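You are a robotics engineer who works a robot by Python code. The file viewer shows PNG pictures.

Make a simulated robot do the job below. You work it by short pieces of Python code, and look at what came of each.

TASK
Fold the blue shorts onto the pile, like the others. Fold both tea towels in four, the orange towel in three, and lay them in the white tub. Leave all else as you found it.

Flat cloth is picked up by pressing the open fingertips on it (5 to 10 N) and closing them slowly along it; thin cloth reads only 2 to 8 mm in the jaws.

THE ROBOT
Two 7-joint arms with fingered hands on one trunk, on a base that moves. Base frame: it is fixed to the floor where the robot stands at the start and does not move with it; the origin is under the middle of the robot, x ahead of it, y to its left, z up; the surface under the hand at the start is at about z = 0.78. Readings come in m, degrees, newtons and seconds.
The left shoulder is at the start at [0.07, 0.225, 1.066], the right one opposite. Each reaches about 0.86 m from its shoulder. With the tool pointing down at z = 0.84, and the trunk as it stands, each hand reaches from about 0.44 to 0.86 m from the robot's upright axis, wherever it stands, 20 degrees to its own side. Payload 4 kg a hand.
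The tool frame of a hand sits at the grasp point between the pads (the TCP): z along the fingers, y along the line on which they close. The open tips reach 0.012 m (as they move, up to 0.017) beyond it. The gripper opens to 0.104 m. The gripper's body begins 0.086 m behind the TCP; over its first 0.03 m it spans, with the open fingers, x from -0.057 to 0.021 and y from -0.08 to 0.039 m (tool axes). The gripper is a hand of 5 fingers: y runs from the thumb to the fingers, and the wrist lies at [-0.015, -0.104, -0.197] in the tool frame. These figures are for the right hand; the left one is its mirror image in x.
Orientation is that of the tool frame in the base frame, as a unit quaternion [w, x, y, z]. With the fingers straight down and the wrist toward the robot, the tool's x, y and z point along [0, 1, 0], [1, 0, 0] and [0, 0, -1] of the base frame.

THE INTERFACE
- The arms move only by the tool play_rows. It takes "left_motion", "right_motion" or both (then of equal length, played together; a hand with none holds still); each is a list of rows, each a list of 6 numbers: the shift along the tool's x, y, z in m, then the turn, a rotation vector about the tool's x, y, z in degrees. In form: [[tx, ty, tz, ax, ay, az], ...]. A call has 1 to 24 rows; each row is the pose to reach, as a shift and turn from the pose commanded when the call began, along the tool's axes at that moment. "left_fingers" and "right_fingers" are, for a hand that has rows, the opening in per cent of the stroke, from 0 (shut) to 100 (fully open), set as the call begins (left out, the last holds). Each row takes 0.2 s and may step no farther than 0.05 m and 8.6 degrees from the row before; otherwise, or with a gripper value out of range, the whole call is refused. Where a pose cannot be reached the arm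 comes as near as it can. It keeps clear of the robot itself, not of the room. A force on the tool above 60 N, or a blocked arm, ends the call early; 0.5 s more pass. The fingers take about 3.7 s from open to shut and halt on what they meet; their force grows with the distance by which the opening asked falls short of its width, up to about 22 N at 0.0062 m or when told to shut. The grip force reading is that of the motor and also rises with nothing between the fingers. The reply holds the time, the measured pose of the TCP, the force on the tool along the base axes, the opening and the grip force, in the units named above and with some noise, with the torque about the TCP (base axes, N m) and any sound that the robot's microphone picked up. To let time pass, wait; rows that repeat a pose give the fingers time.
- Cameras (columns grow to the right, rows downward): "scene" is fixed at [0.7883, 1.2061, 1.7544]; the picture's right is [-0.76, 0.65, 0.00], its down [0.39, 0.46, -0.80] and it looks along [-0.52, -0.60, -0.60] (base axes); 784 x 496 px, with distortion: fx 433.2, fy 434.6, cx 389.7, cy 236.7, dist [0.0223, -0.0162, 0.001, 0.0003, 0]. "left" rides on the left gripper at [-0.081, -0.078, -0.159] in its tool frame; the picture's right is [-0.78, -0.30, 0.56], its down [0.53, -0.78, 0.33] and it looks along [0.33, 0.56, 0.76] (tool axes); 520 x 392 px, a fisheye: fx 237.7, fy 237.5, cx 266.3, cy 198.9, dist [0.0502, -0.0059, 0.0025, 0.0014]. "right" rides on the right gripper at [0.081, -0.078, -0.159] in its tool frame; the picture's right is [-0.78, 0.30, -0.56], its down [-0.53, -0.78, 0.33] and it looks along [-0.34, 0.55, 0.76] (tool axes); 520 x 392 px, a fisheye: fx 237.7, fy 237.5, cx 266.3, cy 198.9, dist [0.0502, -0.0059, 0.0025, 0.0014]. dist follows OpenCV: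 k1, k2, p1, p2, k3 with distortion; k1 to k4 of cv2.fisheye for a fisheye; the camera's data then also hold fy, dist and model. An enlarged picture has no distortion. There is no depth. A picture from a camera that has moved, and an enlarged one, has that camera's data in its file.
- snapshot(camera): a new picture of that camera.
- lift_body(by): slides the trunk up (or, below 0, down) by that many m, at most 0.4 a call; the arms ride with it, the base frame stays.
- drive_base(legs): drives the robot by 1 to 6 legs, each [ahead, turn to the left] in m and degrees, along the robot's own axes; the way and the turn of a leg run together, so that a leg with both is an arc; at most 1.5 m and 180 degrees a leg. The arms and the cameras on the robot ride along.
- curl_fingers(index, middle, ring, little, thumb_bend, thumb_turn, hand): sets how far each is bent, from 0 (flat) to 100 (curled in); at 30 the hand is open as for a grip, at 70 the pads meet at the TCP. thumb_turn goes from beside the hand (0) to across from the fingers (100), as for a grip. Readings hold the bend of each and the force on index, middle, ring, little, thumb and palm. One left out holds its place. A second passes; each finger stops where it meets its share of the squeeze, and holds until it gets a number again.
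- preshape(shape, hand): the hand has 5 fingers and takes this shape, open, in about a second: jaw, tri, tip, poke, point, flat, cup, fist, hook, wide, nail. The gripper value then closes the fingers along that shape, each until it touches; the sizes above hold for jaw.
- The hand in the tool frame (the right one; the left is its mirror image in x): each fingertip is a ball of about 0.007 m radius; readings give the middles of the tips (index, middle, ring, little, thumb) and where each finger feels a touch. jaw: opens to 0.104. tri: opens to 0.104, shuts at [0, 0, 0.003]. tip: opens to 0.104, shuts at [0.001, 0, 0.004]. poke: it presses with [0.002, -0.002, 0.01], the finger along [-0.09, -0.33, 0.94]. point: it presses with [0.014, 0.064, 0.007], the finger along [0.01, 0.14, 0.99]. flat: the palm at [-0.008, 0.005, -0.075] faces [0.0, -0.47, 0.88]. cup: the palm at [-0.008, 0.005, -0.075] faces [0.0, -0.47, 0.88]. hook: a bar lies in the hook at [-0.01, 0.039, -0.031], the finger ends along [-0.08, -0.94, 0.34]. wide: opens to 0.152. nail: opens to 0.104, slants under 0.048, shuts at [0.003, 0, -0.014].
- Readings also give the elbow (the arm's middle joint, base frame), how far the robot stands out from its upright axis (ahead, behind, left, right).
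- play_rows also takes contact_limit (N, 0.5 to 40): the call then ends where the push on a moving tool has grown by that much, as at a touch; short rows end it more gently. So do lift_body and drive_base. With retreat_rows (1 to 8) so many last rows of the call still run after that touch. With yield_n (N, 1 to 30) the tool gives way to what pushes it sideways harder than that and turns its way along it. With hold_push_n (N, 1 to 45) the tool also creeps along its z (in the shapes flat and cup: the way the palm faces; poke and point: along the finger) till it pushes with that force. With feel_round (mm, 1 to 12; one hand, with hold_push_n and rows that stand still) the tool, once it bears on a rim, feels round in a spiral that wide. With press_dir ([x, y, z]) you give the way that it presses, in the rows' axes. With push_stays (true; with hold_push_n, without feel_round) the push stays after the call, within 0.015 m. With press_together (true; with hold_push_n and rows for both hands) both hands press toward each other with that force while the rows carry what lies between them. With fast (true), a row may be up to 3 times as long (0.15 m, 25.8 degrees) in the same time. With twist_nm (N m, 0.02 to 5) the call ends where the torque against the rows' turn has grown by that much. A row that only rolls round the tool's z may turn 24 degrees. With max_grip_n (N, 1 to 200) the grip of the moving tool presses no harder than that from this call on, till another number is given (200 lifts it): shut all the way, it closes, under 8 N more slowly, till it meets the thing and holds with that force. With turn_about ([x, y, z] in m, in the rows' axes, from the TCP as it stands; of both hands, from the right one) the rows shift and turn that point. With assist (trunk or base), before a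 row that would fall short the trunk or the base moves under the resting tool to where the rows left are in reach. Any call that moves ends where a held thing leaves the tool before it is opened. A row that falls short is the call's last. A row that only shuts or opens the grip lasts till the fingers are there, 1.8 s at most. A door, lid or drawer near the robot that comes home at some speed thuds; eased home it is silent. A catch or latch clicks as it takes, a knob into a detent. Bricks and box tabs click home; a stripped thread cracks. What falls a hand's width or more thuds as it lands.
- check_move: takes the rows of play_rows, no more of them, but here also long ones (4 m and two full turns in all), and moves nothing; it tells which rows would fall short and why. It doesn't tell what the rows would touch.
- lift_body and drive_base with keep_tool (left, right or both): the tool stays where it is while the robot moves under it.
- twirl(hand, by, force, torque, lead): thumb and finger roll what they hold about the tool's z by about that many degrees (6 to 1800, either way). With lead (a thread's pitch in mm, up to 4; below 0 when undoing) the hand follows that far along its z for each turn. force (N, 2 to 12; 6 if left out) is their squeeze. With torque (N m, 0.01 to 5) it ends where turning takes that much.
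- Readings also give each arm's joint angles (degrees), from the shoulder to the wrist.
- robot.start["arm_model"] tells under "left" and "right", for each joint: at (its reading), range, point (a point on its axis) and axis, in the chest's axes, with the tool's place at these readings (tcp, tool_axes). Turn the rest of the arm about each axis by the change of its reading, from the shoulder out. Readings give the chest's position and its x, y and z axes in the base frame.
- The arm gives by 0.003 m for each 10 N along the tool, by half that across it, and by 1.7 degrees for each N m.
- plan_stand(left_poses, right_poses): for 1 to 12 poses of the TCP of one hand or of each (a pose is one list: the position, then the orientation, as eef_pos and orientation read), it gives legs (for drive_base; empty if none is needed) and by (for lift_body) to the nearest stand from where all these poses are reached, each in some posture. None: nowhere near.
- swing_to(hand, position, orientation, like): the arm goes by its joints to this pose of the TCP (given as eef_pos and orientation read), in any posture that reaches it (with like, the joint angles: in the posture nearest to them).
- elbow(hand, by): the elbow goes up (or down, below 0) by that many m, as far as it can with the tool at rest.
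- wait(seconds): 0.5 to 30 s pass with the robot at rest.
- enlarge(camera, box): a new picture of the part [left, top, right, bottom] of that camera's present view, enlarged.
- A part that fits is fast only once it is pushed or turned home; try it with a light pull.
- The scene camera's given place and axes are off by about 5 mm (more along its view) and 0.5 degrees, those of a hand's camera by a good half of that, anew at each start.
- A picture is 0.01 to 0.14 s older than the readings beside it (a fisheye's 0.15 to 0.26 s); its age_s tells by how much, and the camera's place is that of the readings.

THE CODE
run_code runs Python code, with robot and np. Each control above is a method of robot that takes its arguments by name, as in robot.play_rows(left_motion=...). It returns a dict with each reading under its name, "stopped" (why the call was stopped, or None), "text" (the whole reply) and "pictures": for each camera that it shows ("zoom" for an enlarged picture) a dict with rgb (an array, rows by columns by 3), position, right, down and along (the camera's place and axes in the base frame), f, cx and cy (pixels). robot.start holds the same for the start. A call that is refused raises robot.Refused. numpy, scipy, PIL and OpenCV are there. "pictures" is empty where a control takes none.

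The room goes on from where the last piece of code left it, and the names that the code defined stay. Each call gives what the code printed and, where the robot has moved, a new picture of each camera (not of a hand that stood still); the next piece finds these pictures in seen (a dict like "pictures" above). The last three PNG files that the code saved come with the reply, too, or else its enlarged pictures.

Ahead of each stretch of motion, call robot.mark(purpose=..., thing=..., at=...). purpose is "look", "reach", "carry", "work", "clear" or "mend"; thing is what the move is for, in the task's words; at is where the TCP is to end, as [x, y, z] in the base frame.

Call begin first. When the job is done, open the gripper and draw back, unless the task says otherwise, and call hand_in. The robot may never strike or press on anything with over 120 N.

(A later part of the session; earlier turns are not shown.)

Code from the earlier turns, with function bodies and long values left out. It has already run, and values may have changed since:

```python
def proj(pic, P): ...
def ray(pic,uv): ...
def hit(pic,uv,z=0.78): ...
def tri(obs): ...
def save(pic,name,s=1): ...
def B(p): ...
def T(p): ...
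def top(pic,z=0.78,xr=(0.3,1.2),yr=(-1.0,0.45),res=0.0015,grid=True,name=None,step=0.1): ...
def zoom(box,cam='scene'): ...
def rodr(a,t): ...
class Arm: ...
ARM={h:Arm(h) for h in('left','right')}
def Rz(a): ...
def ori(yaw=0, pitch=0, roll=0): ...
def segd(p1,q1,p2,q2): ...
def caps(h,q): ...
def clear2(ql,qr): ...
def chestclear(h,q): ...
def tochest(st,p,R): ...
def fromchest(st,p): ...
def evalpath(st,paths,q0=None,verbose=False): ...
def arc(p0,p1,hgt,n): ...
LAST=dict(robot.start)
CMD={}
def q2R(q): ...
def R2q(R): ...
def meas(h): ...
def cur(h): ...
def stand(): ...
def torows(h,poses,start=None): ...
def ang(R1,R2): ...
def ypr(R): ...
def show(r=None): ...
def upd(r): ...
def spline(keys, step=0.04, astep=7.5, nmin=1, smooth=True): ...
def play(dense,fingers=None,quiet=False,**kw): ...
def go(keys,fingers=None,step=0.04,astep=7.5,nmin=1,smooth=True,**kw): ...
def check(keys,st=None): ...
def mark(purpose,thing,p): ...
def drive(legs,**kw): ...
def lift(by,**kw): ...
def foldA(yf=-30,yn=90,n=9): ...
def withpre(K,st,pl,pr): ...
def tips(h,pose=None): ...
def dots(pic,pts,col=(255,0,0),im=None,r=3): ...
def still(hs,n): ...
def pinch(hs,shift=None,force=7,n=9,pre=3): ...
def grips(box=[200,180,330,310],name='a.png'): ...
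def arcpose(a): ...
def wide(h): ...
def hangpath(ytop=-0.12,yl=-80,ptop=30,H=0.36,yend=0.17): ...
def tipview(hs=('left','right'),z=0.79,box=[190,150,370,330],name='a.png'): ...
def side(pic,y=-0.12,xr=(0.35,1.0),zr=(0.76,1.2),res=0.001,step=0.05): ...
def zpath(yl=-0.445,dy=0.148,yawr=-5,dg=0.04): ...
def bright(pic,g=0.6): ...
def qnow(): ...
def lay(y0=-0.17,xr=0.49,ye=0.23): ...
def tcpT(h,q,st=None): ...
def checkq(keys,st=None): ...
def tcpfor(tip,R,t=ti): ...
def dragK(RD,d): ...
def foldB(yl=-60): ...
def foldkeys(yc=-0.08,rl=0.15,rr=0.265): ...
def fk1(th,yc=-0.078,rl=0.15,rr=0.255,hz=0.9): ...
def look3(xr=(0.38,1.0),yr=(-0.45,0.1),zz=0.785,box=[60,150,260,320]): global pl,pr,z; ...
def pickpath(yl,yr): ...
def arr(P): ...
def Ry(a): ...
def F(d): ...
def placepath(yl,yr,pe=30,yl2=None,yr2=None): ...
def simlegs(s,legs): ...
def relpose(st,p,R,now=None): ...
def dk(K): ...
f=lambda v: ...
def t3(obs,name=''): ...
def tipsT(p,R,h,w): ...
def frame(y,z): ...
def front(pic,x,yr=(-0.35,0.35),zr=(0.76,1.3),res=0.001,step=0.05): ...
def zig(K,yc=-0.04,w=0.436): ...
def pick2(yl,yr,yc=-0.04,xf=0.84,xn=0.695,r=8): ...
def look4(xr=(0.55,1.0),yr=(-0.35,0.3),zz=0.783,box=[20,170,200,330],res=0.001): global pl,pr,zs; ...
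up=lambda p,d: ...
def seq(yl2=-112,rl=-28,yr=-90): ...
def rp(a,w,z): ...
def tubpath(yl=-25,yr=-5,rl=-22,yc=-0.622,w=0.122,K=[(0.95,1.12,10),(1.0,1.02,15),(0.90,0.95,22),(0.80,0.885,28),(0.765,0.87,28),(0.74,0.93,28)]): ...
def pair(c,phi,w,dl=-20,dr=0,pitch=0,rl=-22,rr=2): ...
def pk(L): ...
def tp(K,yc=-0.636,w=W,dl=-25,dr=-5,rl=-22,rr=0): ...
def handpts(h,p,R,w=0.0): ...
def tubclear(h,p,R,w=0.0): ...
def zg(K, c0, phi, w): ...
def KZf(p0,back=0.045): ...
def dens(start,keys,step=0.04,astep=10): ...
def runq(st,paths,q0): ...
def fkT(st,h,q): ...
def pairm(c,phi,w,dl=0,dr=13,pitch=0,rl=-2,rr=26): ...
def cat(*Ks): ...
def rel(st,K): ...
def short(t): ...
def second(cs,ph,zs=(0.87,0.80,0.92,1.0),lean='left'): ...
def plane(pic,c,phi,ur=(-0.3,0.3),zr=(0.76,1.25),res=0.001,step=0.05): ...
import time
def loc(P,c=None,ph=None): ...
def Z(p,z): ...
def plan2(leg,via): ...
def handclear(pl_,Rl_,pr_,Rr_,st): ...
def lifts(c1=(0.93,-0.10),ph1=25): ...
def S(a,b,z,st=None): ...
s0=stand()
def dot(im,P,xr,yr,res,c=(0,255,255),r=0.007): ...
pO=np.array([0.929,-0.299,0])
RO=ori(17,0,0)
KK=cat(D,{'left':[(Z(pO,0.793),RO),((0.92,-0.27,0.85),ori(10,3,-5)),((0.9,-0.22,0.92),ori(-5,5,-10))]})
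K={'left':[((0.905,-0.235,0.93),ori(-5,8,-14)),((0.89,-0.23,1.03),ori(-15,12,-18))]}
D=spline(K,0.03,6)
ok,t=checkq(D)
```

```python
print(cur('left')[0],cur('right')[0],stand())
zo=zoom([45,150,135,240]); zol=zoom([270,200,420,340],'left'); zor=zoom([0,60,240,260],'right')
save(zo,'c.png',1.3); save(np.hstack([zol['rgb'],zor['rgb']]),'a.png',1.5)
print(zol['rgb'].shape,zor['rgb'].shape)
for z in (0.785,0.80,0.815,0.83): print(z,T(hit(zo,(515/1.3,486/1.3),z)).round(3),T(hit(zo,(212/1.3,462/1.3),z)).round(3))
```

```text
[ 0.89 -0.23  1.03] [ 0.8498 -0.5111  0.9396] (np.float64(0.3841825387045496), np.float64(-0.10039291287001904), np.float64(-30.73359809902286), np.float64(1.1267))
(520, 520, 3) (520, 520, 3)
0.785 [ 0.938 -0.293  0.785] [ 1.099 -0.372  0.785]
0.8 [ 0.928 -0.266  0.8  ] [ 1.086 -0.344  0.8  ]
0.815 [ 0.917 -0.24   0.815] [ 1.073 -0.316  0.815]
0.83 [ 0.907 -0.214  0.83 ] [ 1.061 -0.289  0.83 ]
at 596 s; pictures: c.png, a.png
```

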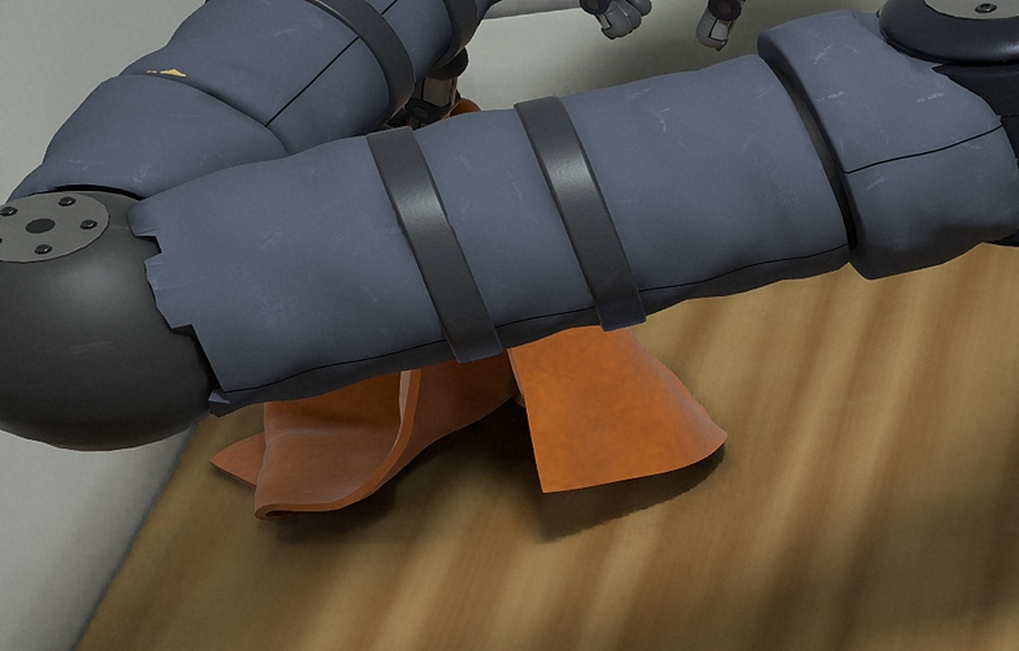

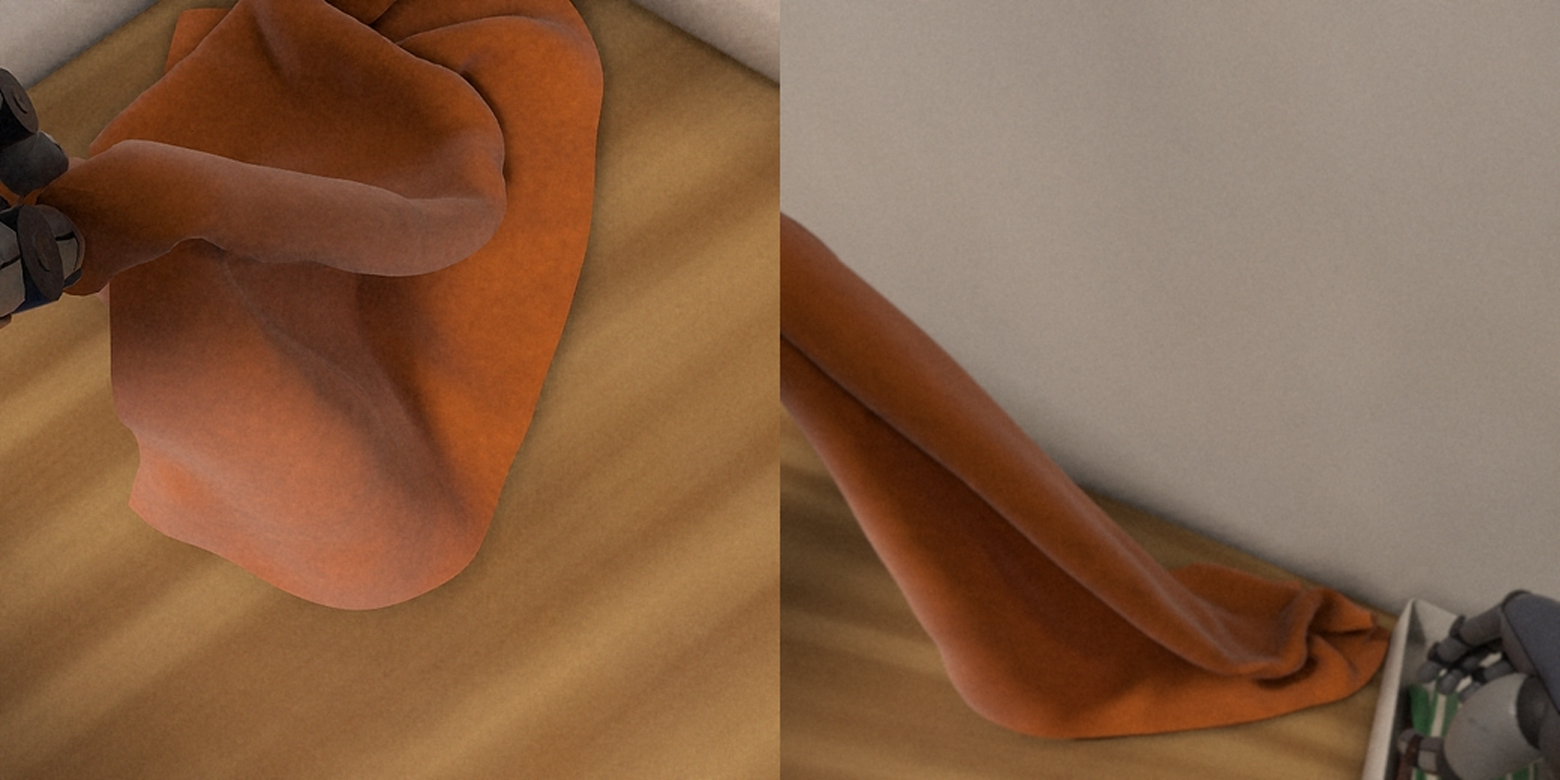

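```python
O2=t3([(zol,(129,503),1.5),(zo,(542,492),1.3)],'O2')
t3([(zol,(400,603),1.5),(zo,(726,440),1.3)],'curl')
print(np.linalg.norm(O2-meas('left')[0]))
for k in LAST:
    if 'stand' in k or 'out' in k or 'trunk' in k or 'lift' in k: print(k,LAST[k])
print([k for k in robot.start if k not in('pictures','text')])
def zfold(Wd=0.245,xc=0.905,dl=20,dr=15,rl=5,rr=12,z0=0.815,L=0.48):
    K=[(-0.70,z0+L+0.03,25),(-0.72,z0+L,25),(-0.62,z0+L-0.09,20),(-0.53,z0+L*2/3-0.03,15),(-0.63,z0+L/2-0.02,20),(-0.73,z0+L/3-0.02,28),(-0.65,z0+0.10,30),(-0.57,z0+0.045,28)]
    return pk([pair((xc,y,z),-90,Wd,dl,dr,p,rl,rr) for y,z,p in K])
seedL=np.array([95,20,-90,60,60,-40,60.]); seedR=np.array([95,10,-95,90,60,-70,100.])
KZo=zfold(); s_={h:KZo[h][0] for h in KZo}; DZ=dens(s_,{h:KZo[h][1:] for h in KZo},0.06,10)
res=[]
for y0 in (-0.10,-0.17,-0.24,-0.31):
  for hd in (-25,-35,-45,-55):
    for zc in (1.128,):
        st=(0.385,y0,hd,zc)
        q0={'left':ARM['left'].ik(*tochest(st,*s_['left']),seedL,200,mid=0.1)[0],'right':ARM['right'].ik(*tochest(st,*s_['right']),seedR,200,mid=0.1)[0]}
        print(y0,hd,zc,F(evalpath(st,DZ,q0=q0)))
```

```text
O2 [ 0.8973 -0.2094  0.8269] [0.0019 0.0019]
curl [ 0.8276 -0.2649  0.8079] [0.0042 0.0042]
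0.2008181039115271
trunk travel left (down, up) [-0.622, 0.318]
stands out [0.67, 0.27, 0.55, 0.53]
left joints allow a turn about the tool's z of [250.0, -80.0]
right joints allow a turn about the tool's z of [150.0, -10.0]
left hand out of reach, approached as far as the arm can row 1
['stopped', 'clock', 'left_eef_pos', 'left_orientation', 'left_wrist_force', 'left_moment', 'left_grip_width', 'left_finger_force', 'left_shape', 'left_bend', 'left_finger forces', 'left_fingertips', 'left_joint angles', 'left_elbow', 'right_eef_pos', 'right_orientation', 'right_wrist_force', 'right_moment', 'right_grip_width', 'right_finger_force', 'right_shape', 'right_bend', 'right_finger forces', 'right_fingertips', 'right_joint angles', 'right_elbow', 'trunk travel left (down, up)', 'robot x, y, heading', 'stands out', 'chest position', 'chest axes', 'arm_model']
-0.1 -25 1.128 {'err': 0.1591, 'arms': 0.111, 'chest': 0.009, 'margin': 1.0, 'elb_y': -0.63, 'elb_z': 1.23}
-0.1 -35 1.128 {'err': 0.1233, 'arms': 0.07, 'chest': 0.024, 'margin': 10.0, 'elb_y': -0.6, 'elb_z': 1.23}
-0.1 -45 1.128 {'err': 0.0865, 'arms': 0.05, 'chest': 0.041, 'margin': 16.0, 'elb_y': -0.57, 'elb_z': 1.24}
-0.1 -55 1.128 {'err': 0.0521, 'arms': 0.042, 'chest': 0.047, 'margin': 16.0, 'elb_y': -0.52, 'elb_z': 1.25}
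-0.17 -25 1.128 {'err': 0.1157, 'arms': 0.067, 'chest': 0.017, 'margin': 7.0, 'elb_y': -0.69, 'elb_z': 1.23}
-0.17 -35 1.128 {'err': 0.0727, 'arms': 0.044, 'chest': 0.028, 'margin': 13.0, 'elb_y': -0.66, 'elb_z': 1.24}
-0.17 -45 1.128 {'err': 0.0391, 'arms': 0.043, 'chest': 0.046, 'margin': 16.0, 'elb_y': -0.63, 'elb_z': 1.25}
-0.17 -55 1.128 {'err': 0.008, 'arms': 0.057, 'chest': 0.028, 'margin': 5.0, 'elb_y': -0.65, 'elb_z': 0.93}
-0.24 -25 1.128 {'err': 0.0621, 'arms': 0.042, 'chest': 0.003, 'margin': 1.0, 'elb_y': -0.74, 'elb_z': 1.26}
-0.24 -35 1.128 {'err': 0.0296, 'arms': 0.047, 'chest': 0.017, 'margin': 1.0, 'elb_y': -0.71, 'elb_z': 1.28}
-0.24 -45 1.128 {'err': 0.0002, 'arms': 0.062, 'chest': 0.014, 'margin': 2.0, 'elb_y': -0.74, 'elb_z': 0.87}
-0.24 -55 1.128 {'err': 0.0002, 'arms': 0.062, 'chest': 0.003, 'margin': 7.0, 'elb_y': -0.71, 'elb_z': 0.91}
-0.31 -25 1.128 {'err': 0.0207, 'arms': 0.038, 'chest': 0.004, 'margin': 1.0, 'elb_y': -0.77, 'elb_z': 1.29}
-0.31 -35 1.128 {'err': 0.0002, 'arms': 0.062, 'chest': 0.024, 'margin': 1.0, 'elb_y': -0.81, 'elb_z': 0.97}
-0.31 -45 1.128 {'err': 0.0002, 'arms': 0.062, 'chest': 0.006, 'margin': 1.0, 'elb_y': -0.79, 'elb_z': 1.0}
-0.31 -55 1.128 {'err': 0.0002, 'arms': 0.062, 'chest': -0.04, 'margin': 1.0, 'elb_y': -0.76, 'elb_z': 0.86}
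at 596 s; pictures: none, as the robot has not moved
```

```python
QN=qnow(); s0=stand(); hh=s0[2]
for endyaw,pit,rol,pe in [(-115,30,-10,(0.88,-0.30,1.33)),(-115,40,0,(0.88,-0.30,1.33)),(-105,35,-20,(0.88,-0.30,1.33))]:
    K={'left':[((0.90,-0.25,1.12),ori(-40,16,-16)),((0.895,-0.28,1.23),ori(-75,24,-12)),(pe,ori(endyaw,pit,rol))],
       'right':[((0.86,-0.52,0.99),ori(-7,13,20)),((0.875,-0.52,1.05),ori(0,10,30)),((0.89,-0.50,1.11),ori(10,5,40))]}
    D=spline(K,0.035,7.5); n=len(D['left'])
    print(n,F(evalpath(s0,D)),checkq(D), runq(s0,D,QN))
```

```text
14 {'err': 0.0002, 'arms': 0.207, 'chest': 0.096, 'margin': 12.0, 'elb_y': -0.65, 'elb_z': 1.07} (True, '') {'left': array([100.9384,  21.1368, -34.6552,  55.9118, 117.55  , -96.3449, -25.0694]), 'right': array([ 82.2444,  23.845 , -44.1054,  56.0146, 102.1924, -84.0001,   1.9664])}
14 {'err': 0.0002, 'arms': 0.207, 'chest': 0.102, 'margin': 12.0, 'elb_y': -0.65, 'elb_z': 1.07} (True, '') {'left': array([ 92.2241,  26.9078, -29.5702,  72.5337, 114.8801, -82.6213, -24.886 ]), 'right': array([ 82.2546,  23.8546, -44.1357,  56.0146, 102.2185, -83.9862,   1.9634])}
13 {'err': 0.0002, 'arms': 0.208, 'chest': 0.102, 'margin': 12.0, 'elb_y': -0.65, 'elb_z': 1.07} (True, '') {'left': array([ 95.5485,  23.4895, -31.4529,  62.0005, 118.384 , -89.8751, -15.8619]), 'right': array([ 82.4136,  24.0033, -44.6068,  56.0148, 102.6231, -83.7705,   1.9157])}
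at 596 s; pictures: scene
```

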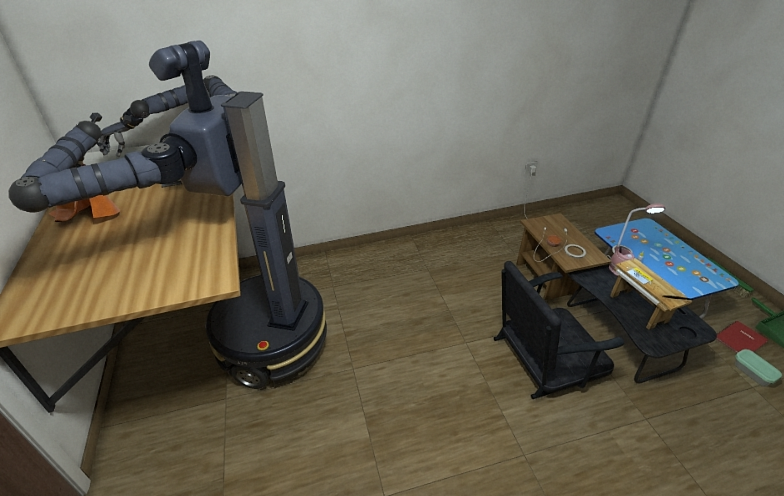

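```python
K={'left':[((0.90,-0.25,1.12),ori(-40,18,-14)),((0.895,-0.27,1.23),ori(-75,30,-8)),((0.88,-0.28,1.32),ori(-115,40,0))],
   'right':[((0.86,-0.52,0.99),ori(-7,13,18)),((0.865,-0.515,1.04),ori(-3,12,26)),((0.87,-0.50,1.09),ori(3,10,34))]}
D=spline(K,0.025,6); ok,t=checkq(D); print(len(D['left']),ok,t,F(evalpath(s0,D)))
if ok:
    mark('work','orange towel',K['left'][-1][0])
    play(D)
    time.sleep(2)
    zo=zoom([30,90,150,240]); save(zo,'c.png',1.3)
```

```text
17 True  {'err': 0.0002, 'arms': 0.2, 'chest': 0.114, 'margin': 11.0, 'elb_y': -0.65, 'elb_z': 1.06}
left p [ 0.8813 -0.2782  1.3165] ypr [-114.7   40.1   -0.1] F [ 0.5 -1.5 -3.8] w 0.0 gf 21.6 ff [0.1, 0.1, 0.0, 0.0, 0.1, 0.0] q [98, 40, -49, 77, 133, -72, -32] elb [0.88 0.1  1.18]
right p [ 0.8688 -0.5001  1.0908] ypr [ 3.2 10.2 34.3] F [ 0.4 -0.4  0.9] w 0.0299 gf 0.1 ff [0.0, 0.1, 0.0, 0.1, 0.0, 0.0] q [93, 42, -78, 78, 120, -56, 5] elb [ 0.44 -0.64  1.15]
stand [  0.384  -0.1   -30.734   1.128] t 599.5
at 602 s; pictures: scene, right, left, c.png
```

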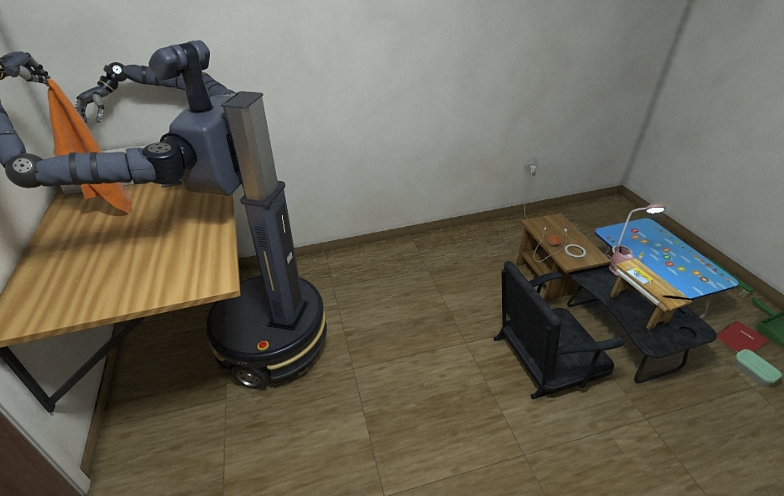

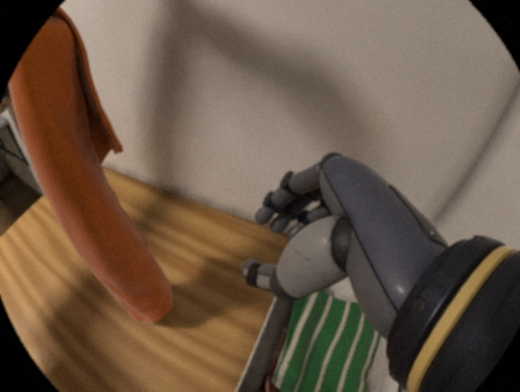

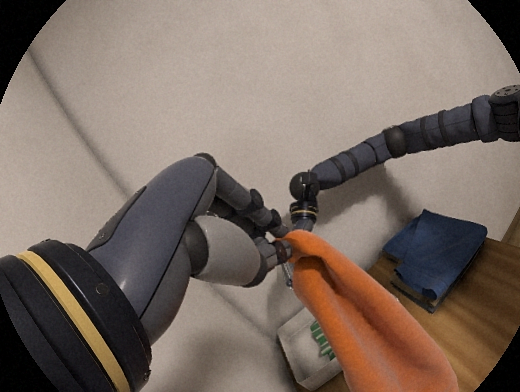

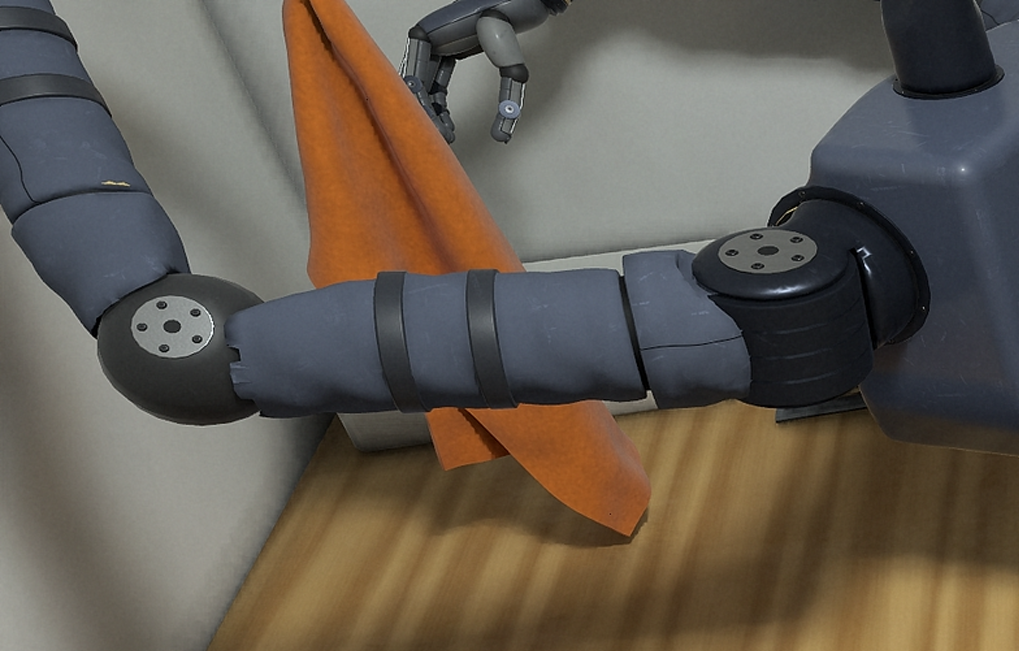

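```python
time.sleep(2)
zo=zoom([30,60,150,220]); zor=zoom([0,0,220,330],'right'); zol=zoom([250,210,470,392],'left')
save(zo,'c.png',1.3); save(np.hstack([zol['rgb'],zor['rgb']]),'a.png',1.5)
save(zoom([40,60,180,200],'right'),'b.png',1.5)
```

```text
at 604 s; pictures: c.png, a.png, b.png
```

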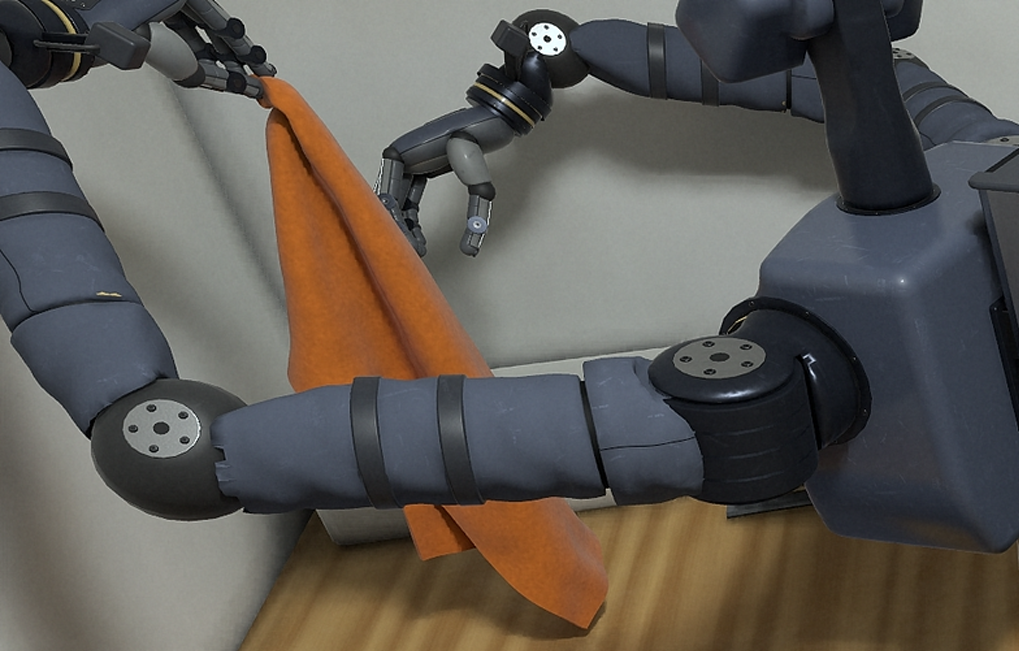

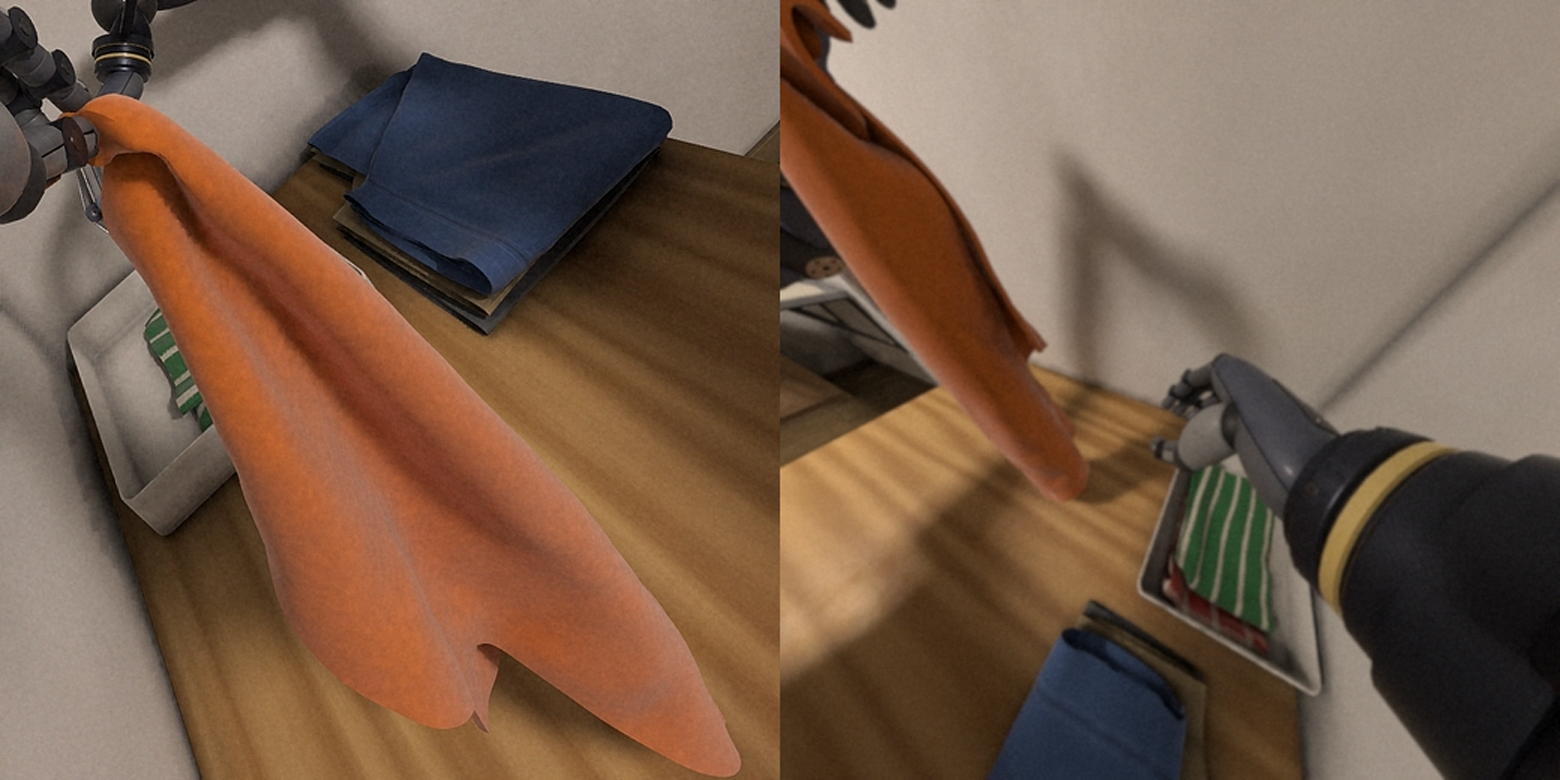

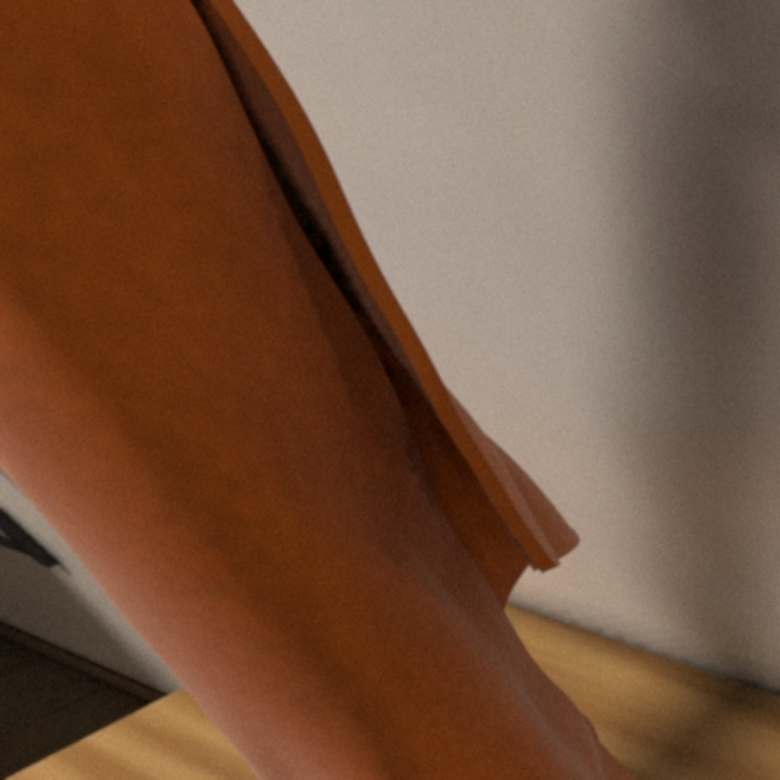

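```python
zb=zoom([40,60,180,200],'right'); save(zb,'b.png',1.5)
pL=meas('left')[0]; print('cam',T(zb['position']).round(3))
def along(pic,uv,s,ds,others=()):
    d=ray(pic,(uv[0]/s,uv[1]/s)); d=d/np.linalg.norm(d)
    for t_ in ds:
        P=pic['position']+d*t_; print(round(t_,3),T(P).round(3),'dist',round(np.linalg.norm(T(P)-pL),3),[(proj(o,P)*so).round(0) for o,so in others])
along(zb,(545,570),1.5,np.arange(0.26,0.44,0.02),[(zol,1.5),(zo,1.3)])
print(); along(zb,(578,540),1.5,np.arange(0.3,0.48,0.02),[(zol,1.5),(zo,1.3)])
t3([(zol,(487,732),1.5),(zo,(421,560),1.3)],'long corner?')
t3([(zol,(735,775),1.5),(zo,(587,628),1.3)],'bottom?')
```

```text
cam [ 0.762 -0.529  1.251]
0.26 [ 0.88  -0.337  1.123] dist 0.203 [array([233., 326.]), array([364., 282.])]
0.28 [ 0.889 -0.322  1.113] dist 0.209 [array([246., 367.]), array([354., 300.])]
0.3 [ 0.898 -0.307  1.103] dist 0.216 [array([260., 412.]), array([343., 319.])]
0.32 [ 0.907 -0.292  1.093] dist 0.226 [array([276., 461.]), array([332., 338.])]
0.34 [ 0.916 -0.278  1.083] dist 0.236 [array([293., 516.]), array([321., 358.])]
0.36 [ 0.925 -0.263  1.073] dist 0.248 [array([312., 577.]), array([310., 377.])]
0.38 [ 0.934 -0.248  1.063] dist 0.261 [array([333., 645.]), array([298., 397.])]
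0.4 [ 0.943 -0.233  1.053] dist 0.274 [array([357., 722.]), array([287., 417.])]
0.42 [ 0.952 -0.218  1.043] dist 0.289 [array([385., 810.]), array([275., 437.])]

0.3 [ 0.911 -0.312  1.109] dist 0.212 [array([231., 415.]), array([324., 313.])]
0.32 [ 0.921 -0.297  1.099] dist 0.222 [array([243., 465.]), array([311., 331.])]
0.34 [ 0.931 -0.283  1.09 ] dist 0.232 [array([256., 519.]), array([299., 350.])]
0.36 [ 0.941 -0.268  1.08 ] dist 0.244 [array([271., 580.]), array([286., 369.])]
0.38 [ 0.951 -0.254  1.071] dist 0.257 [array([287., 648.]), array([273., 389.])]
0.4 [ 0.961 -0.239  1.061] dist 0.27 [array([306., 724.]), array([261., 408.])]
0.42 [ 0.971 -0.224  1.052] dist 0.285 [array([327., 811.]), array([248., 428.])]
0.44 [ 0.981 -0.21   1.042] dist 0.3 [array([350., 910.]), array([234., 448.])]
0.46 [ 0.991 -0.195  1.033] dist 0.315 [array([ 378., 1024.]), array([221., 468.])]
long corner? [ 0.9147 -0.2675  0.8843] [0.0024 0.0024]
bottom? [ 0.8144 -0.2393  0.7965] [0.0164 0.0164]
at 604 s; pictures: b.png
```

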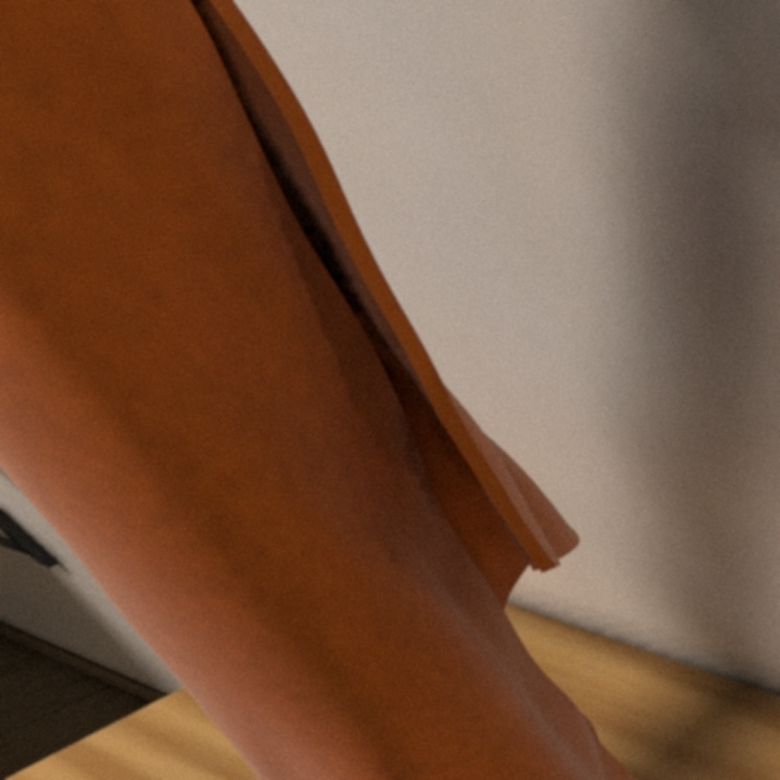

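```python
QN=qnow()
K={'right':[((0.905,-0.385,1.095),ori(-10,5,50))]}
D=spline(K,0.03,7); 
KK=cat(D,{'right':[((0.915,-0.28,1.09),ori(-30,0,50))]})
ok,t=checkq(KK); print(len(D['right']),ok,t,F(evalpath(s0,dens({'right':cur('right')},KK),verbose=False)))
zb1=zb
if ok:
    mark('reach','orange towel',(0.915,-0.28,1.09))
    play(D,fingers={'right':24})
    zb=zoom([90,100,290,300],'right'); save(zb,'b.png',1.5)
    zo=zoom([45,90,125,170]); save(zo,'c.png',1.2)
    zol=zoom([250,210,400,392],'left'); save(zol,'a.png',1.5)
```

```text
5 True  {'err': 0.0001, 'arms': 9.0, 'chest': 0.094, 'margin': 40.0, 'elb_y': -0.63, 'elb_z': 1.08}
left p [ 0.8819 -0.278   1.3161] ypr [-114.6   40.    -0.1] F [ 1.6 -0.8 -3.9] w 0.0 gf 21.9 ff [0.0, 0.0, 0.0, 0.0, 0.0, 0.0] q [98, 40, -49, 77, 133, -72, -32] elb [0.88 0.1  1.18]
right p [ 0.9038 -0.3841  1.0956] ypr [-9.7  5.1 50.2] F [0.5 0.2 1.7] w 0.0235 gf 0.1 ff [0.0, 0.0, 0.0, 0.0, 0.0, 0.0] q [97, 37, -87, 90, 112, -36, 40] elb [ 0.47 -0.63  1.16]
stand [  0.384  -0.1   -30.734   1.126] t 605.9
at 607 s; pictures: scene, right, b.png, c.png, a.png
```

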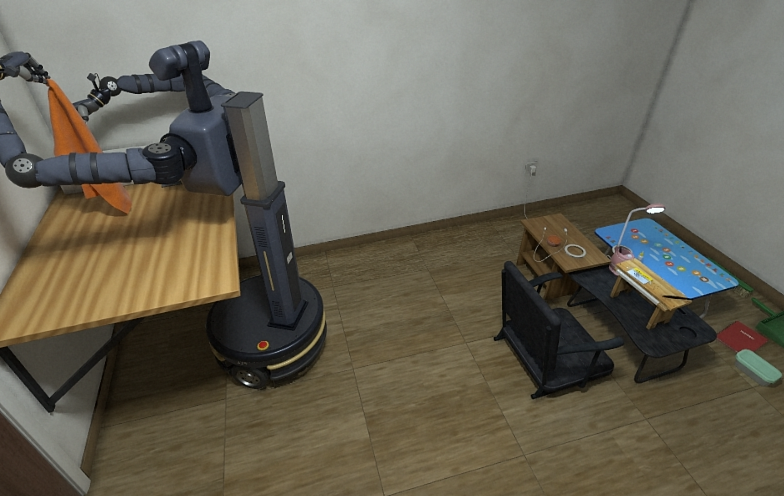

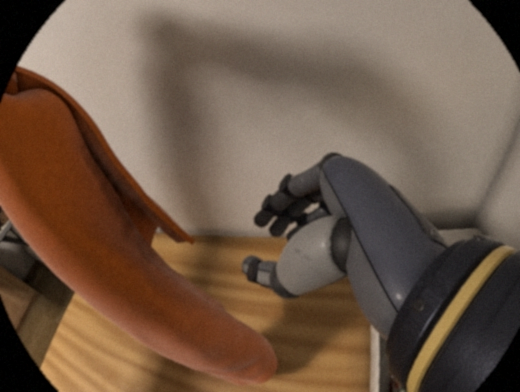

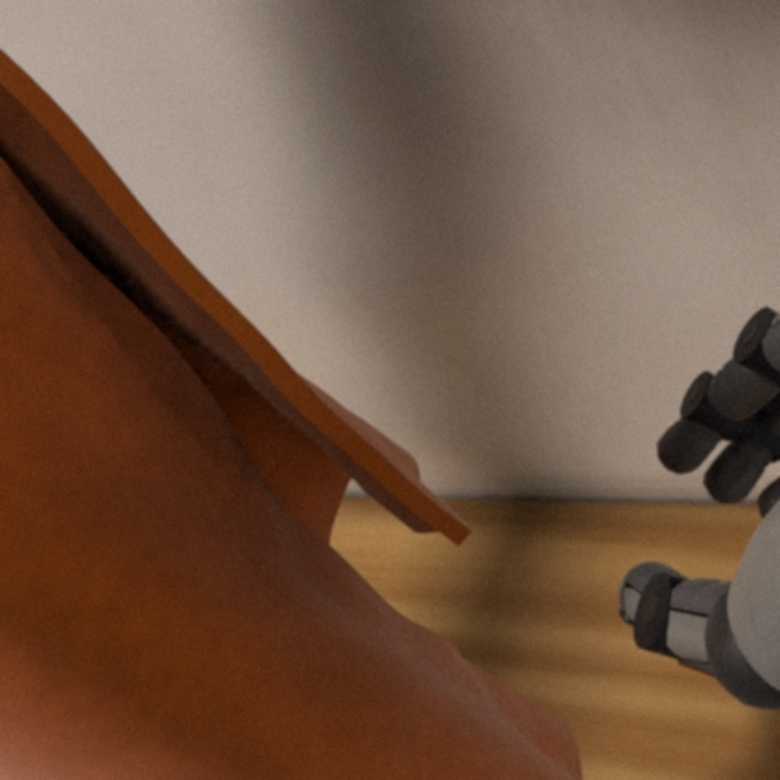

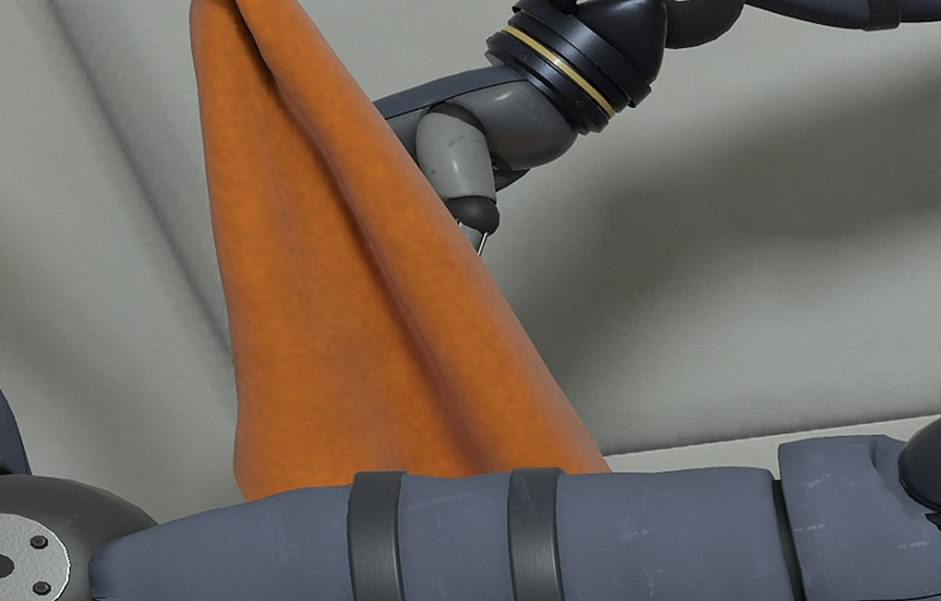

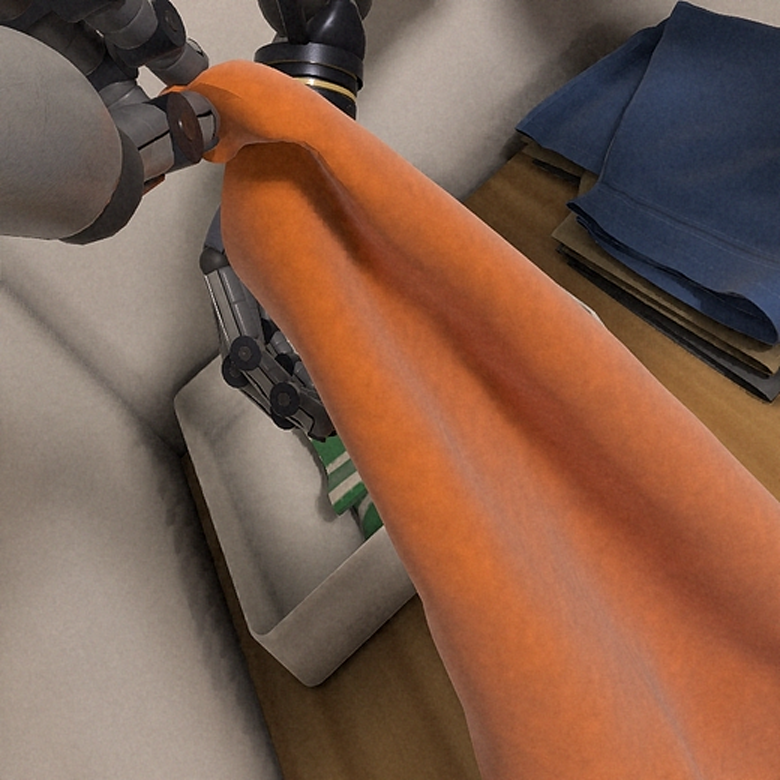

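```python
O2=t3([(zb1,(552,567),1.5),(zb,(465,537),1.5)],'O2')
t3([(zb1,(533,569),1.5),(zb,(418,530),1.5)],'H3 a')
t3([(zb1,(578,540),1.5),(zb,(418,470),1.5)],'H3 curl')
print(np.linalg.norm(O2-pL),T(zb['position']))
# H1 hem: intersect rays of the second view with the plane sweep of the first view
def curve3(p1,pts1,s1,p2,pts2,s2):
    from scipy.interpolate import interp1d
    pts1=np.array(pts1,float); u=np.linspace(0,len(pts1)-1,200); dense=interp1d(np.arange(len(pts1)),pts1,axis=0)(u)
    out=[]
    for q in pts2:
        best=min(((tri([(p1,d/s1),(p2,np.array(q)/s2)])) for d in dense),key=lambda r:np.sum(r[1]))
        out.append(T(best[0])); print(q,T(best[0]).round(3),np.round(best[1],4))
    return out
curve3(zb1,[(222,0),(310,150),(370,285),(440,410),(500,495),(552,567)],1.5,zb,[(400,483),(300,392),(170,268),(60,132)],1.5)
# silhouette of the near lobe
curve3(zb1,[(400,400),(440,500),(505,608),(550,680),(610,750)],1.5,zb,[(330,543),(400,612),(470,665)],1.5)
```

```text
O2 [ 0.8769 -0.346   1.1283] [0.0004 0.0004]
H3 a [ 0.8866 -0.3216  1.1148] [0.0008 0.0008]
H3 curl [ 0.9175 -0.3008  1.1017] [0.0009 0.0009]
0.20005756010469755 [ 0.8009 -0.4391  1.2526]
(400, 483) [ 0.866 -0.355  1.163] [0. 0.]
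(300, 392) [ 0.867 -0.35   1.186] [0. 0.]
(170, 268) [ 0.879 -0.329  1.203] [0. 0.]
(60, 132) [ 0.881 -0.328  1.225] [0. 0.]
(330, 543) [ 0.901 -0.267  1.085] [0. 0.]
(400, 612) [ 0.914 -0.245  1.013] [0.0002 0.0002]
(470, 665) [ 0.867 -0.332  1.086] [0.0007 0.0007]
at 607 s; pictures: none, as the robot has not moved
```

```python
RG=ori(-22,0,60); pG=np.array([0.8817,-0.3316,1.1386]); pre=pG-0.033*RG[:,2]
K={'right':[((0.883,-0.378,1.135),ori(-18,2,57)),(pre,RG)]}
D=spline(K,0.025,7); ok,t=checkq(cat(D,{'right':[(pG,RG)]})); print(ok,t)
zb2=zb
if ok:
    play(D)
    zb=zoom([150,150,330,330],'right'); save(zb,'b.png',1.5)
    print((proj(zb,B(O2))*1.5).round(0),(proj(zb,B(pG))*1.5).round(0))
```

```text
True 
left p [ 0.8817 -0.2788  1.316 ] ypr [-114.7   40.    -0. ] F [ 0.4 -0.2 -3.9] w 0.0 gf 21.9 ff [0.0, 0.0, 0.0, 0.0, 0.0, 0.1] q [98, 40, -49, 77, 133, -72, -32] elb [0.88 0.1  1.18]
right p [ 0.869  -0.3572  1.1556] ypr [-21.6   0.1  60. ] F [ 1.6 -0.4  2. ] w 0.0235 gf 0.1 ff [0.0, 0.0, 0.0, 0.0, 0.0, 0.1] q [110, 42, -96, 105, 98, -28, 80] elb [ 0.43 -0.63  1.22]
stand [  0.384  -0.1   -30.734   1.127] t 609.9
[504. 404.] [433. 381.]
at 610 s; pictures: scene, right, b.png
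```

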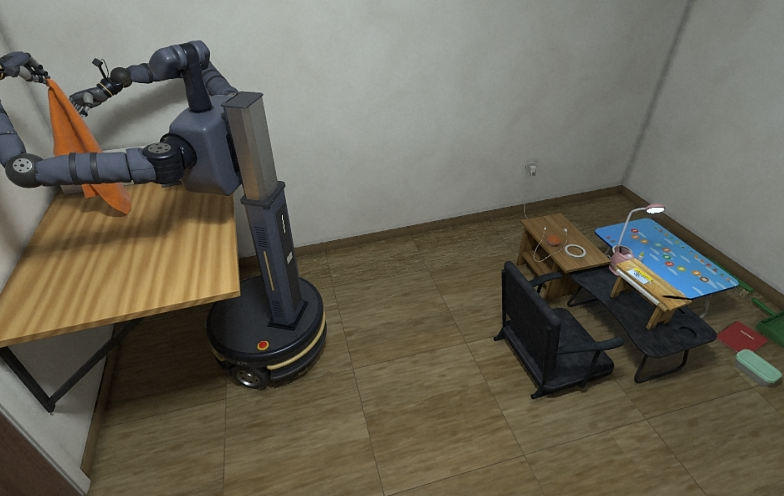

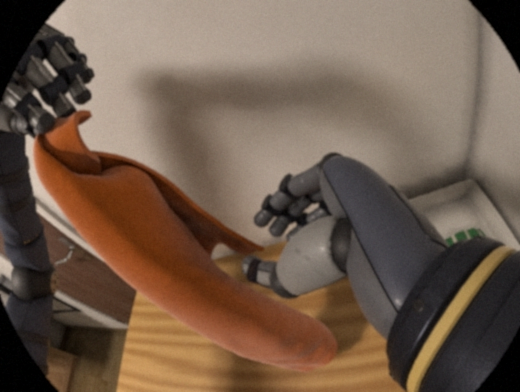

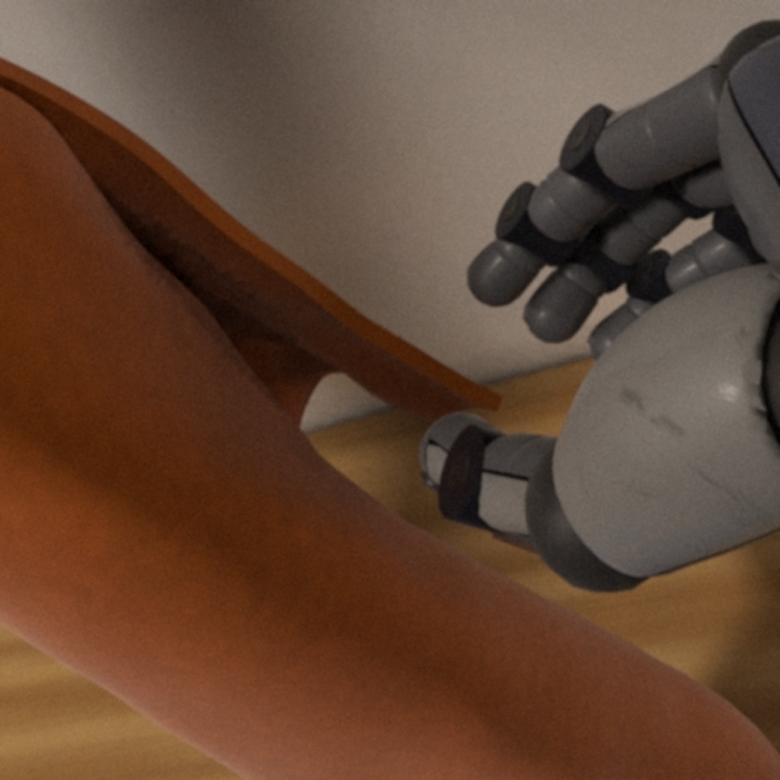

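```python
print(t3([(zb1,(552,567),1.5),(zb2,(465,537),1.5),(zb,(499,402),1.5)],'O2'))
play(spline({'right':[(pG+np.array([0.001,0.001,0]),RG)]},0.015,7),quiet=True)
play(still(['right'],5),fingers={'right':0})
zb=zoom([150,150,330,330],'right'); save(zb,'b.png',1.5)
```

```text
O2 [ 0.878  -0.3447  1.1273] [0.0006 0.0006 0.0004]
[ 0.878  -0.3447  1.1273]
left p [ 0.8816 -0.2787  1.3161] ypr [-114.7   40.    -0. ] F [ 1.  -1.1 -3.4] w 0.0 gf 21.8 ff [0.1, 0.0, 0.1, 0.1, 0.1, 0.1] q [98, 40, -49, 77, 133, -72, -32] elb [0.88 0.1  1.18]
right p [ 0.8807 -0.3294  1.1393] ypr [-21.6   0.1  60. ] F [ 1.4 -0.4  2.1] w 0.0 gf 22.5 ff [0.0, 0.1, 0.1, 0.0, 0.0, 0.0] q [110, 38, -98, 105, 88, -25, 90] elb [ 0.45 -0.62  1.22]
stand [  0.384  -0.1   -30.734   1.127] t 614.1
at 614 s; pictures: scene, right, b.png
```

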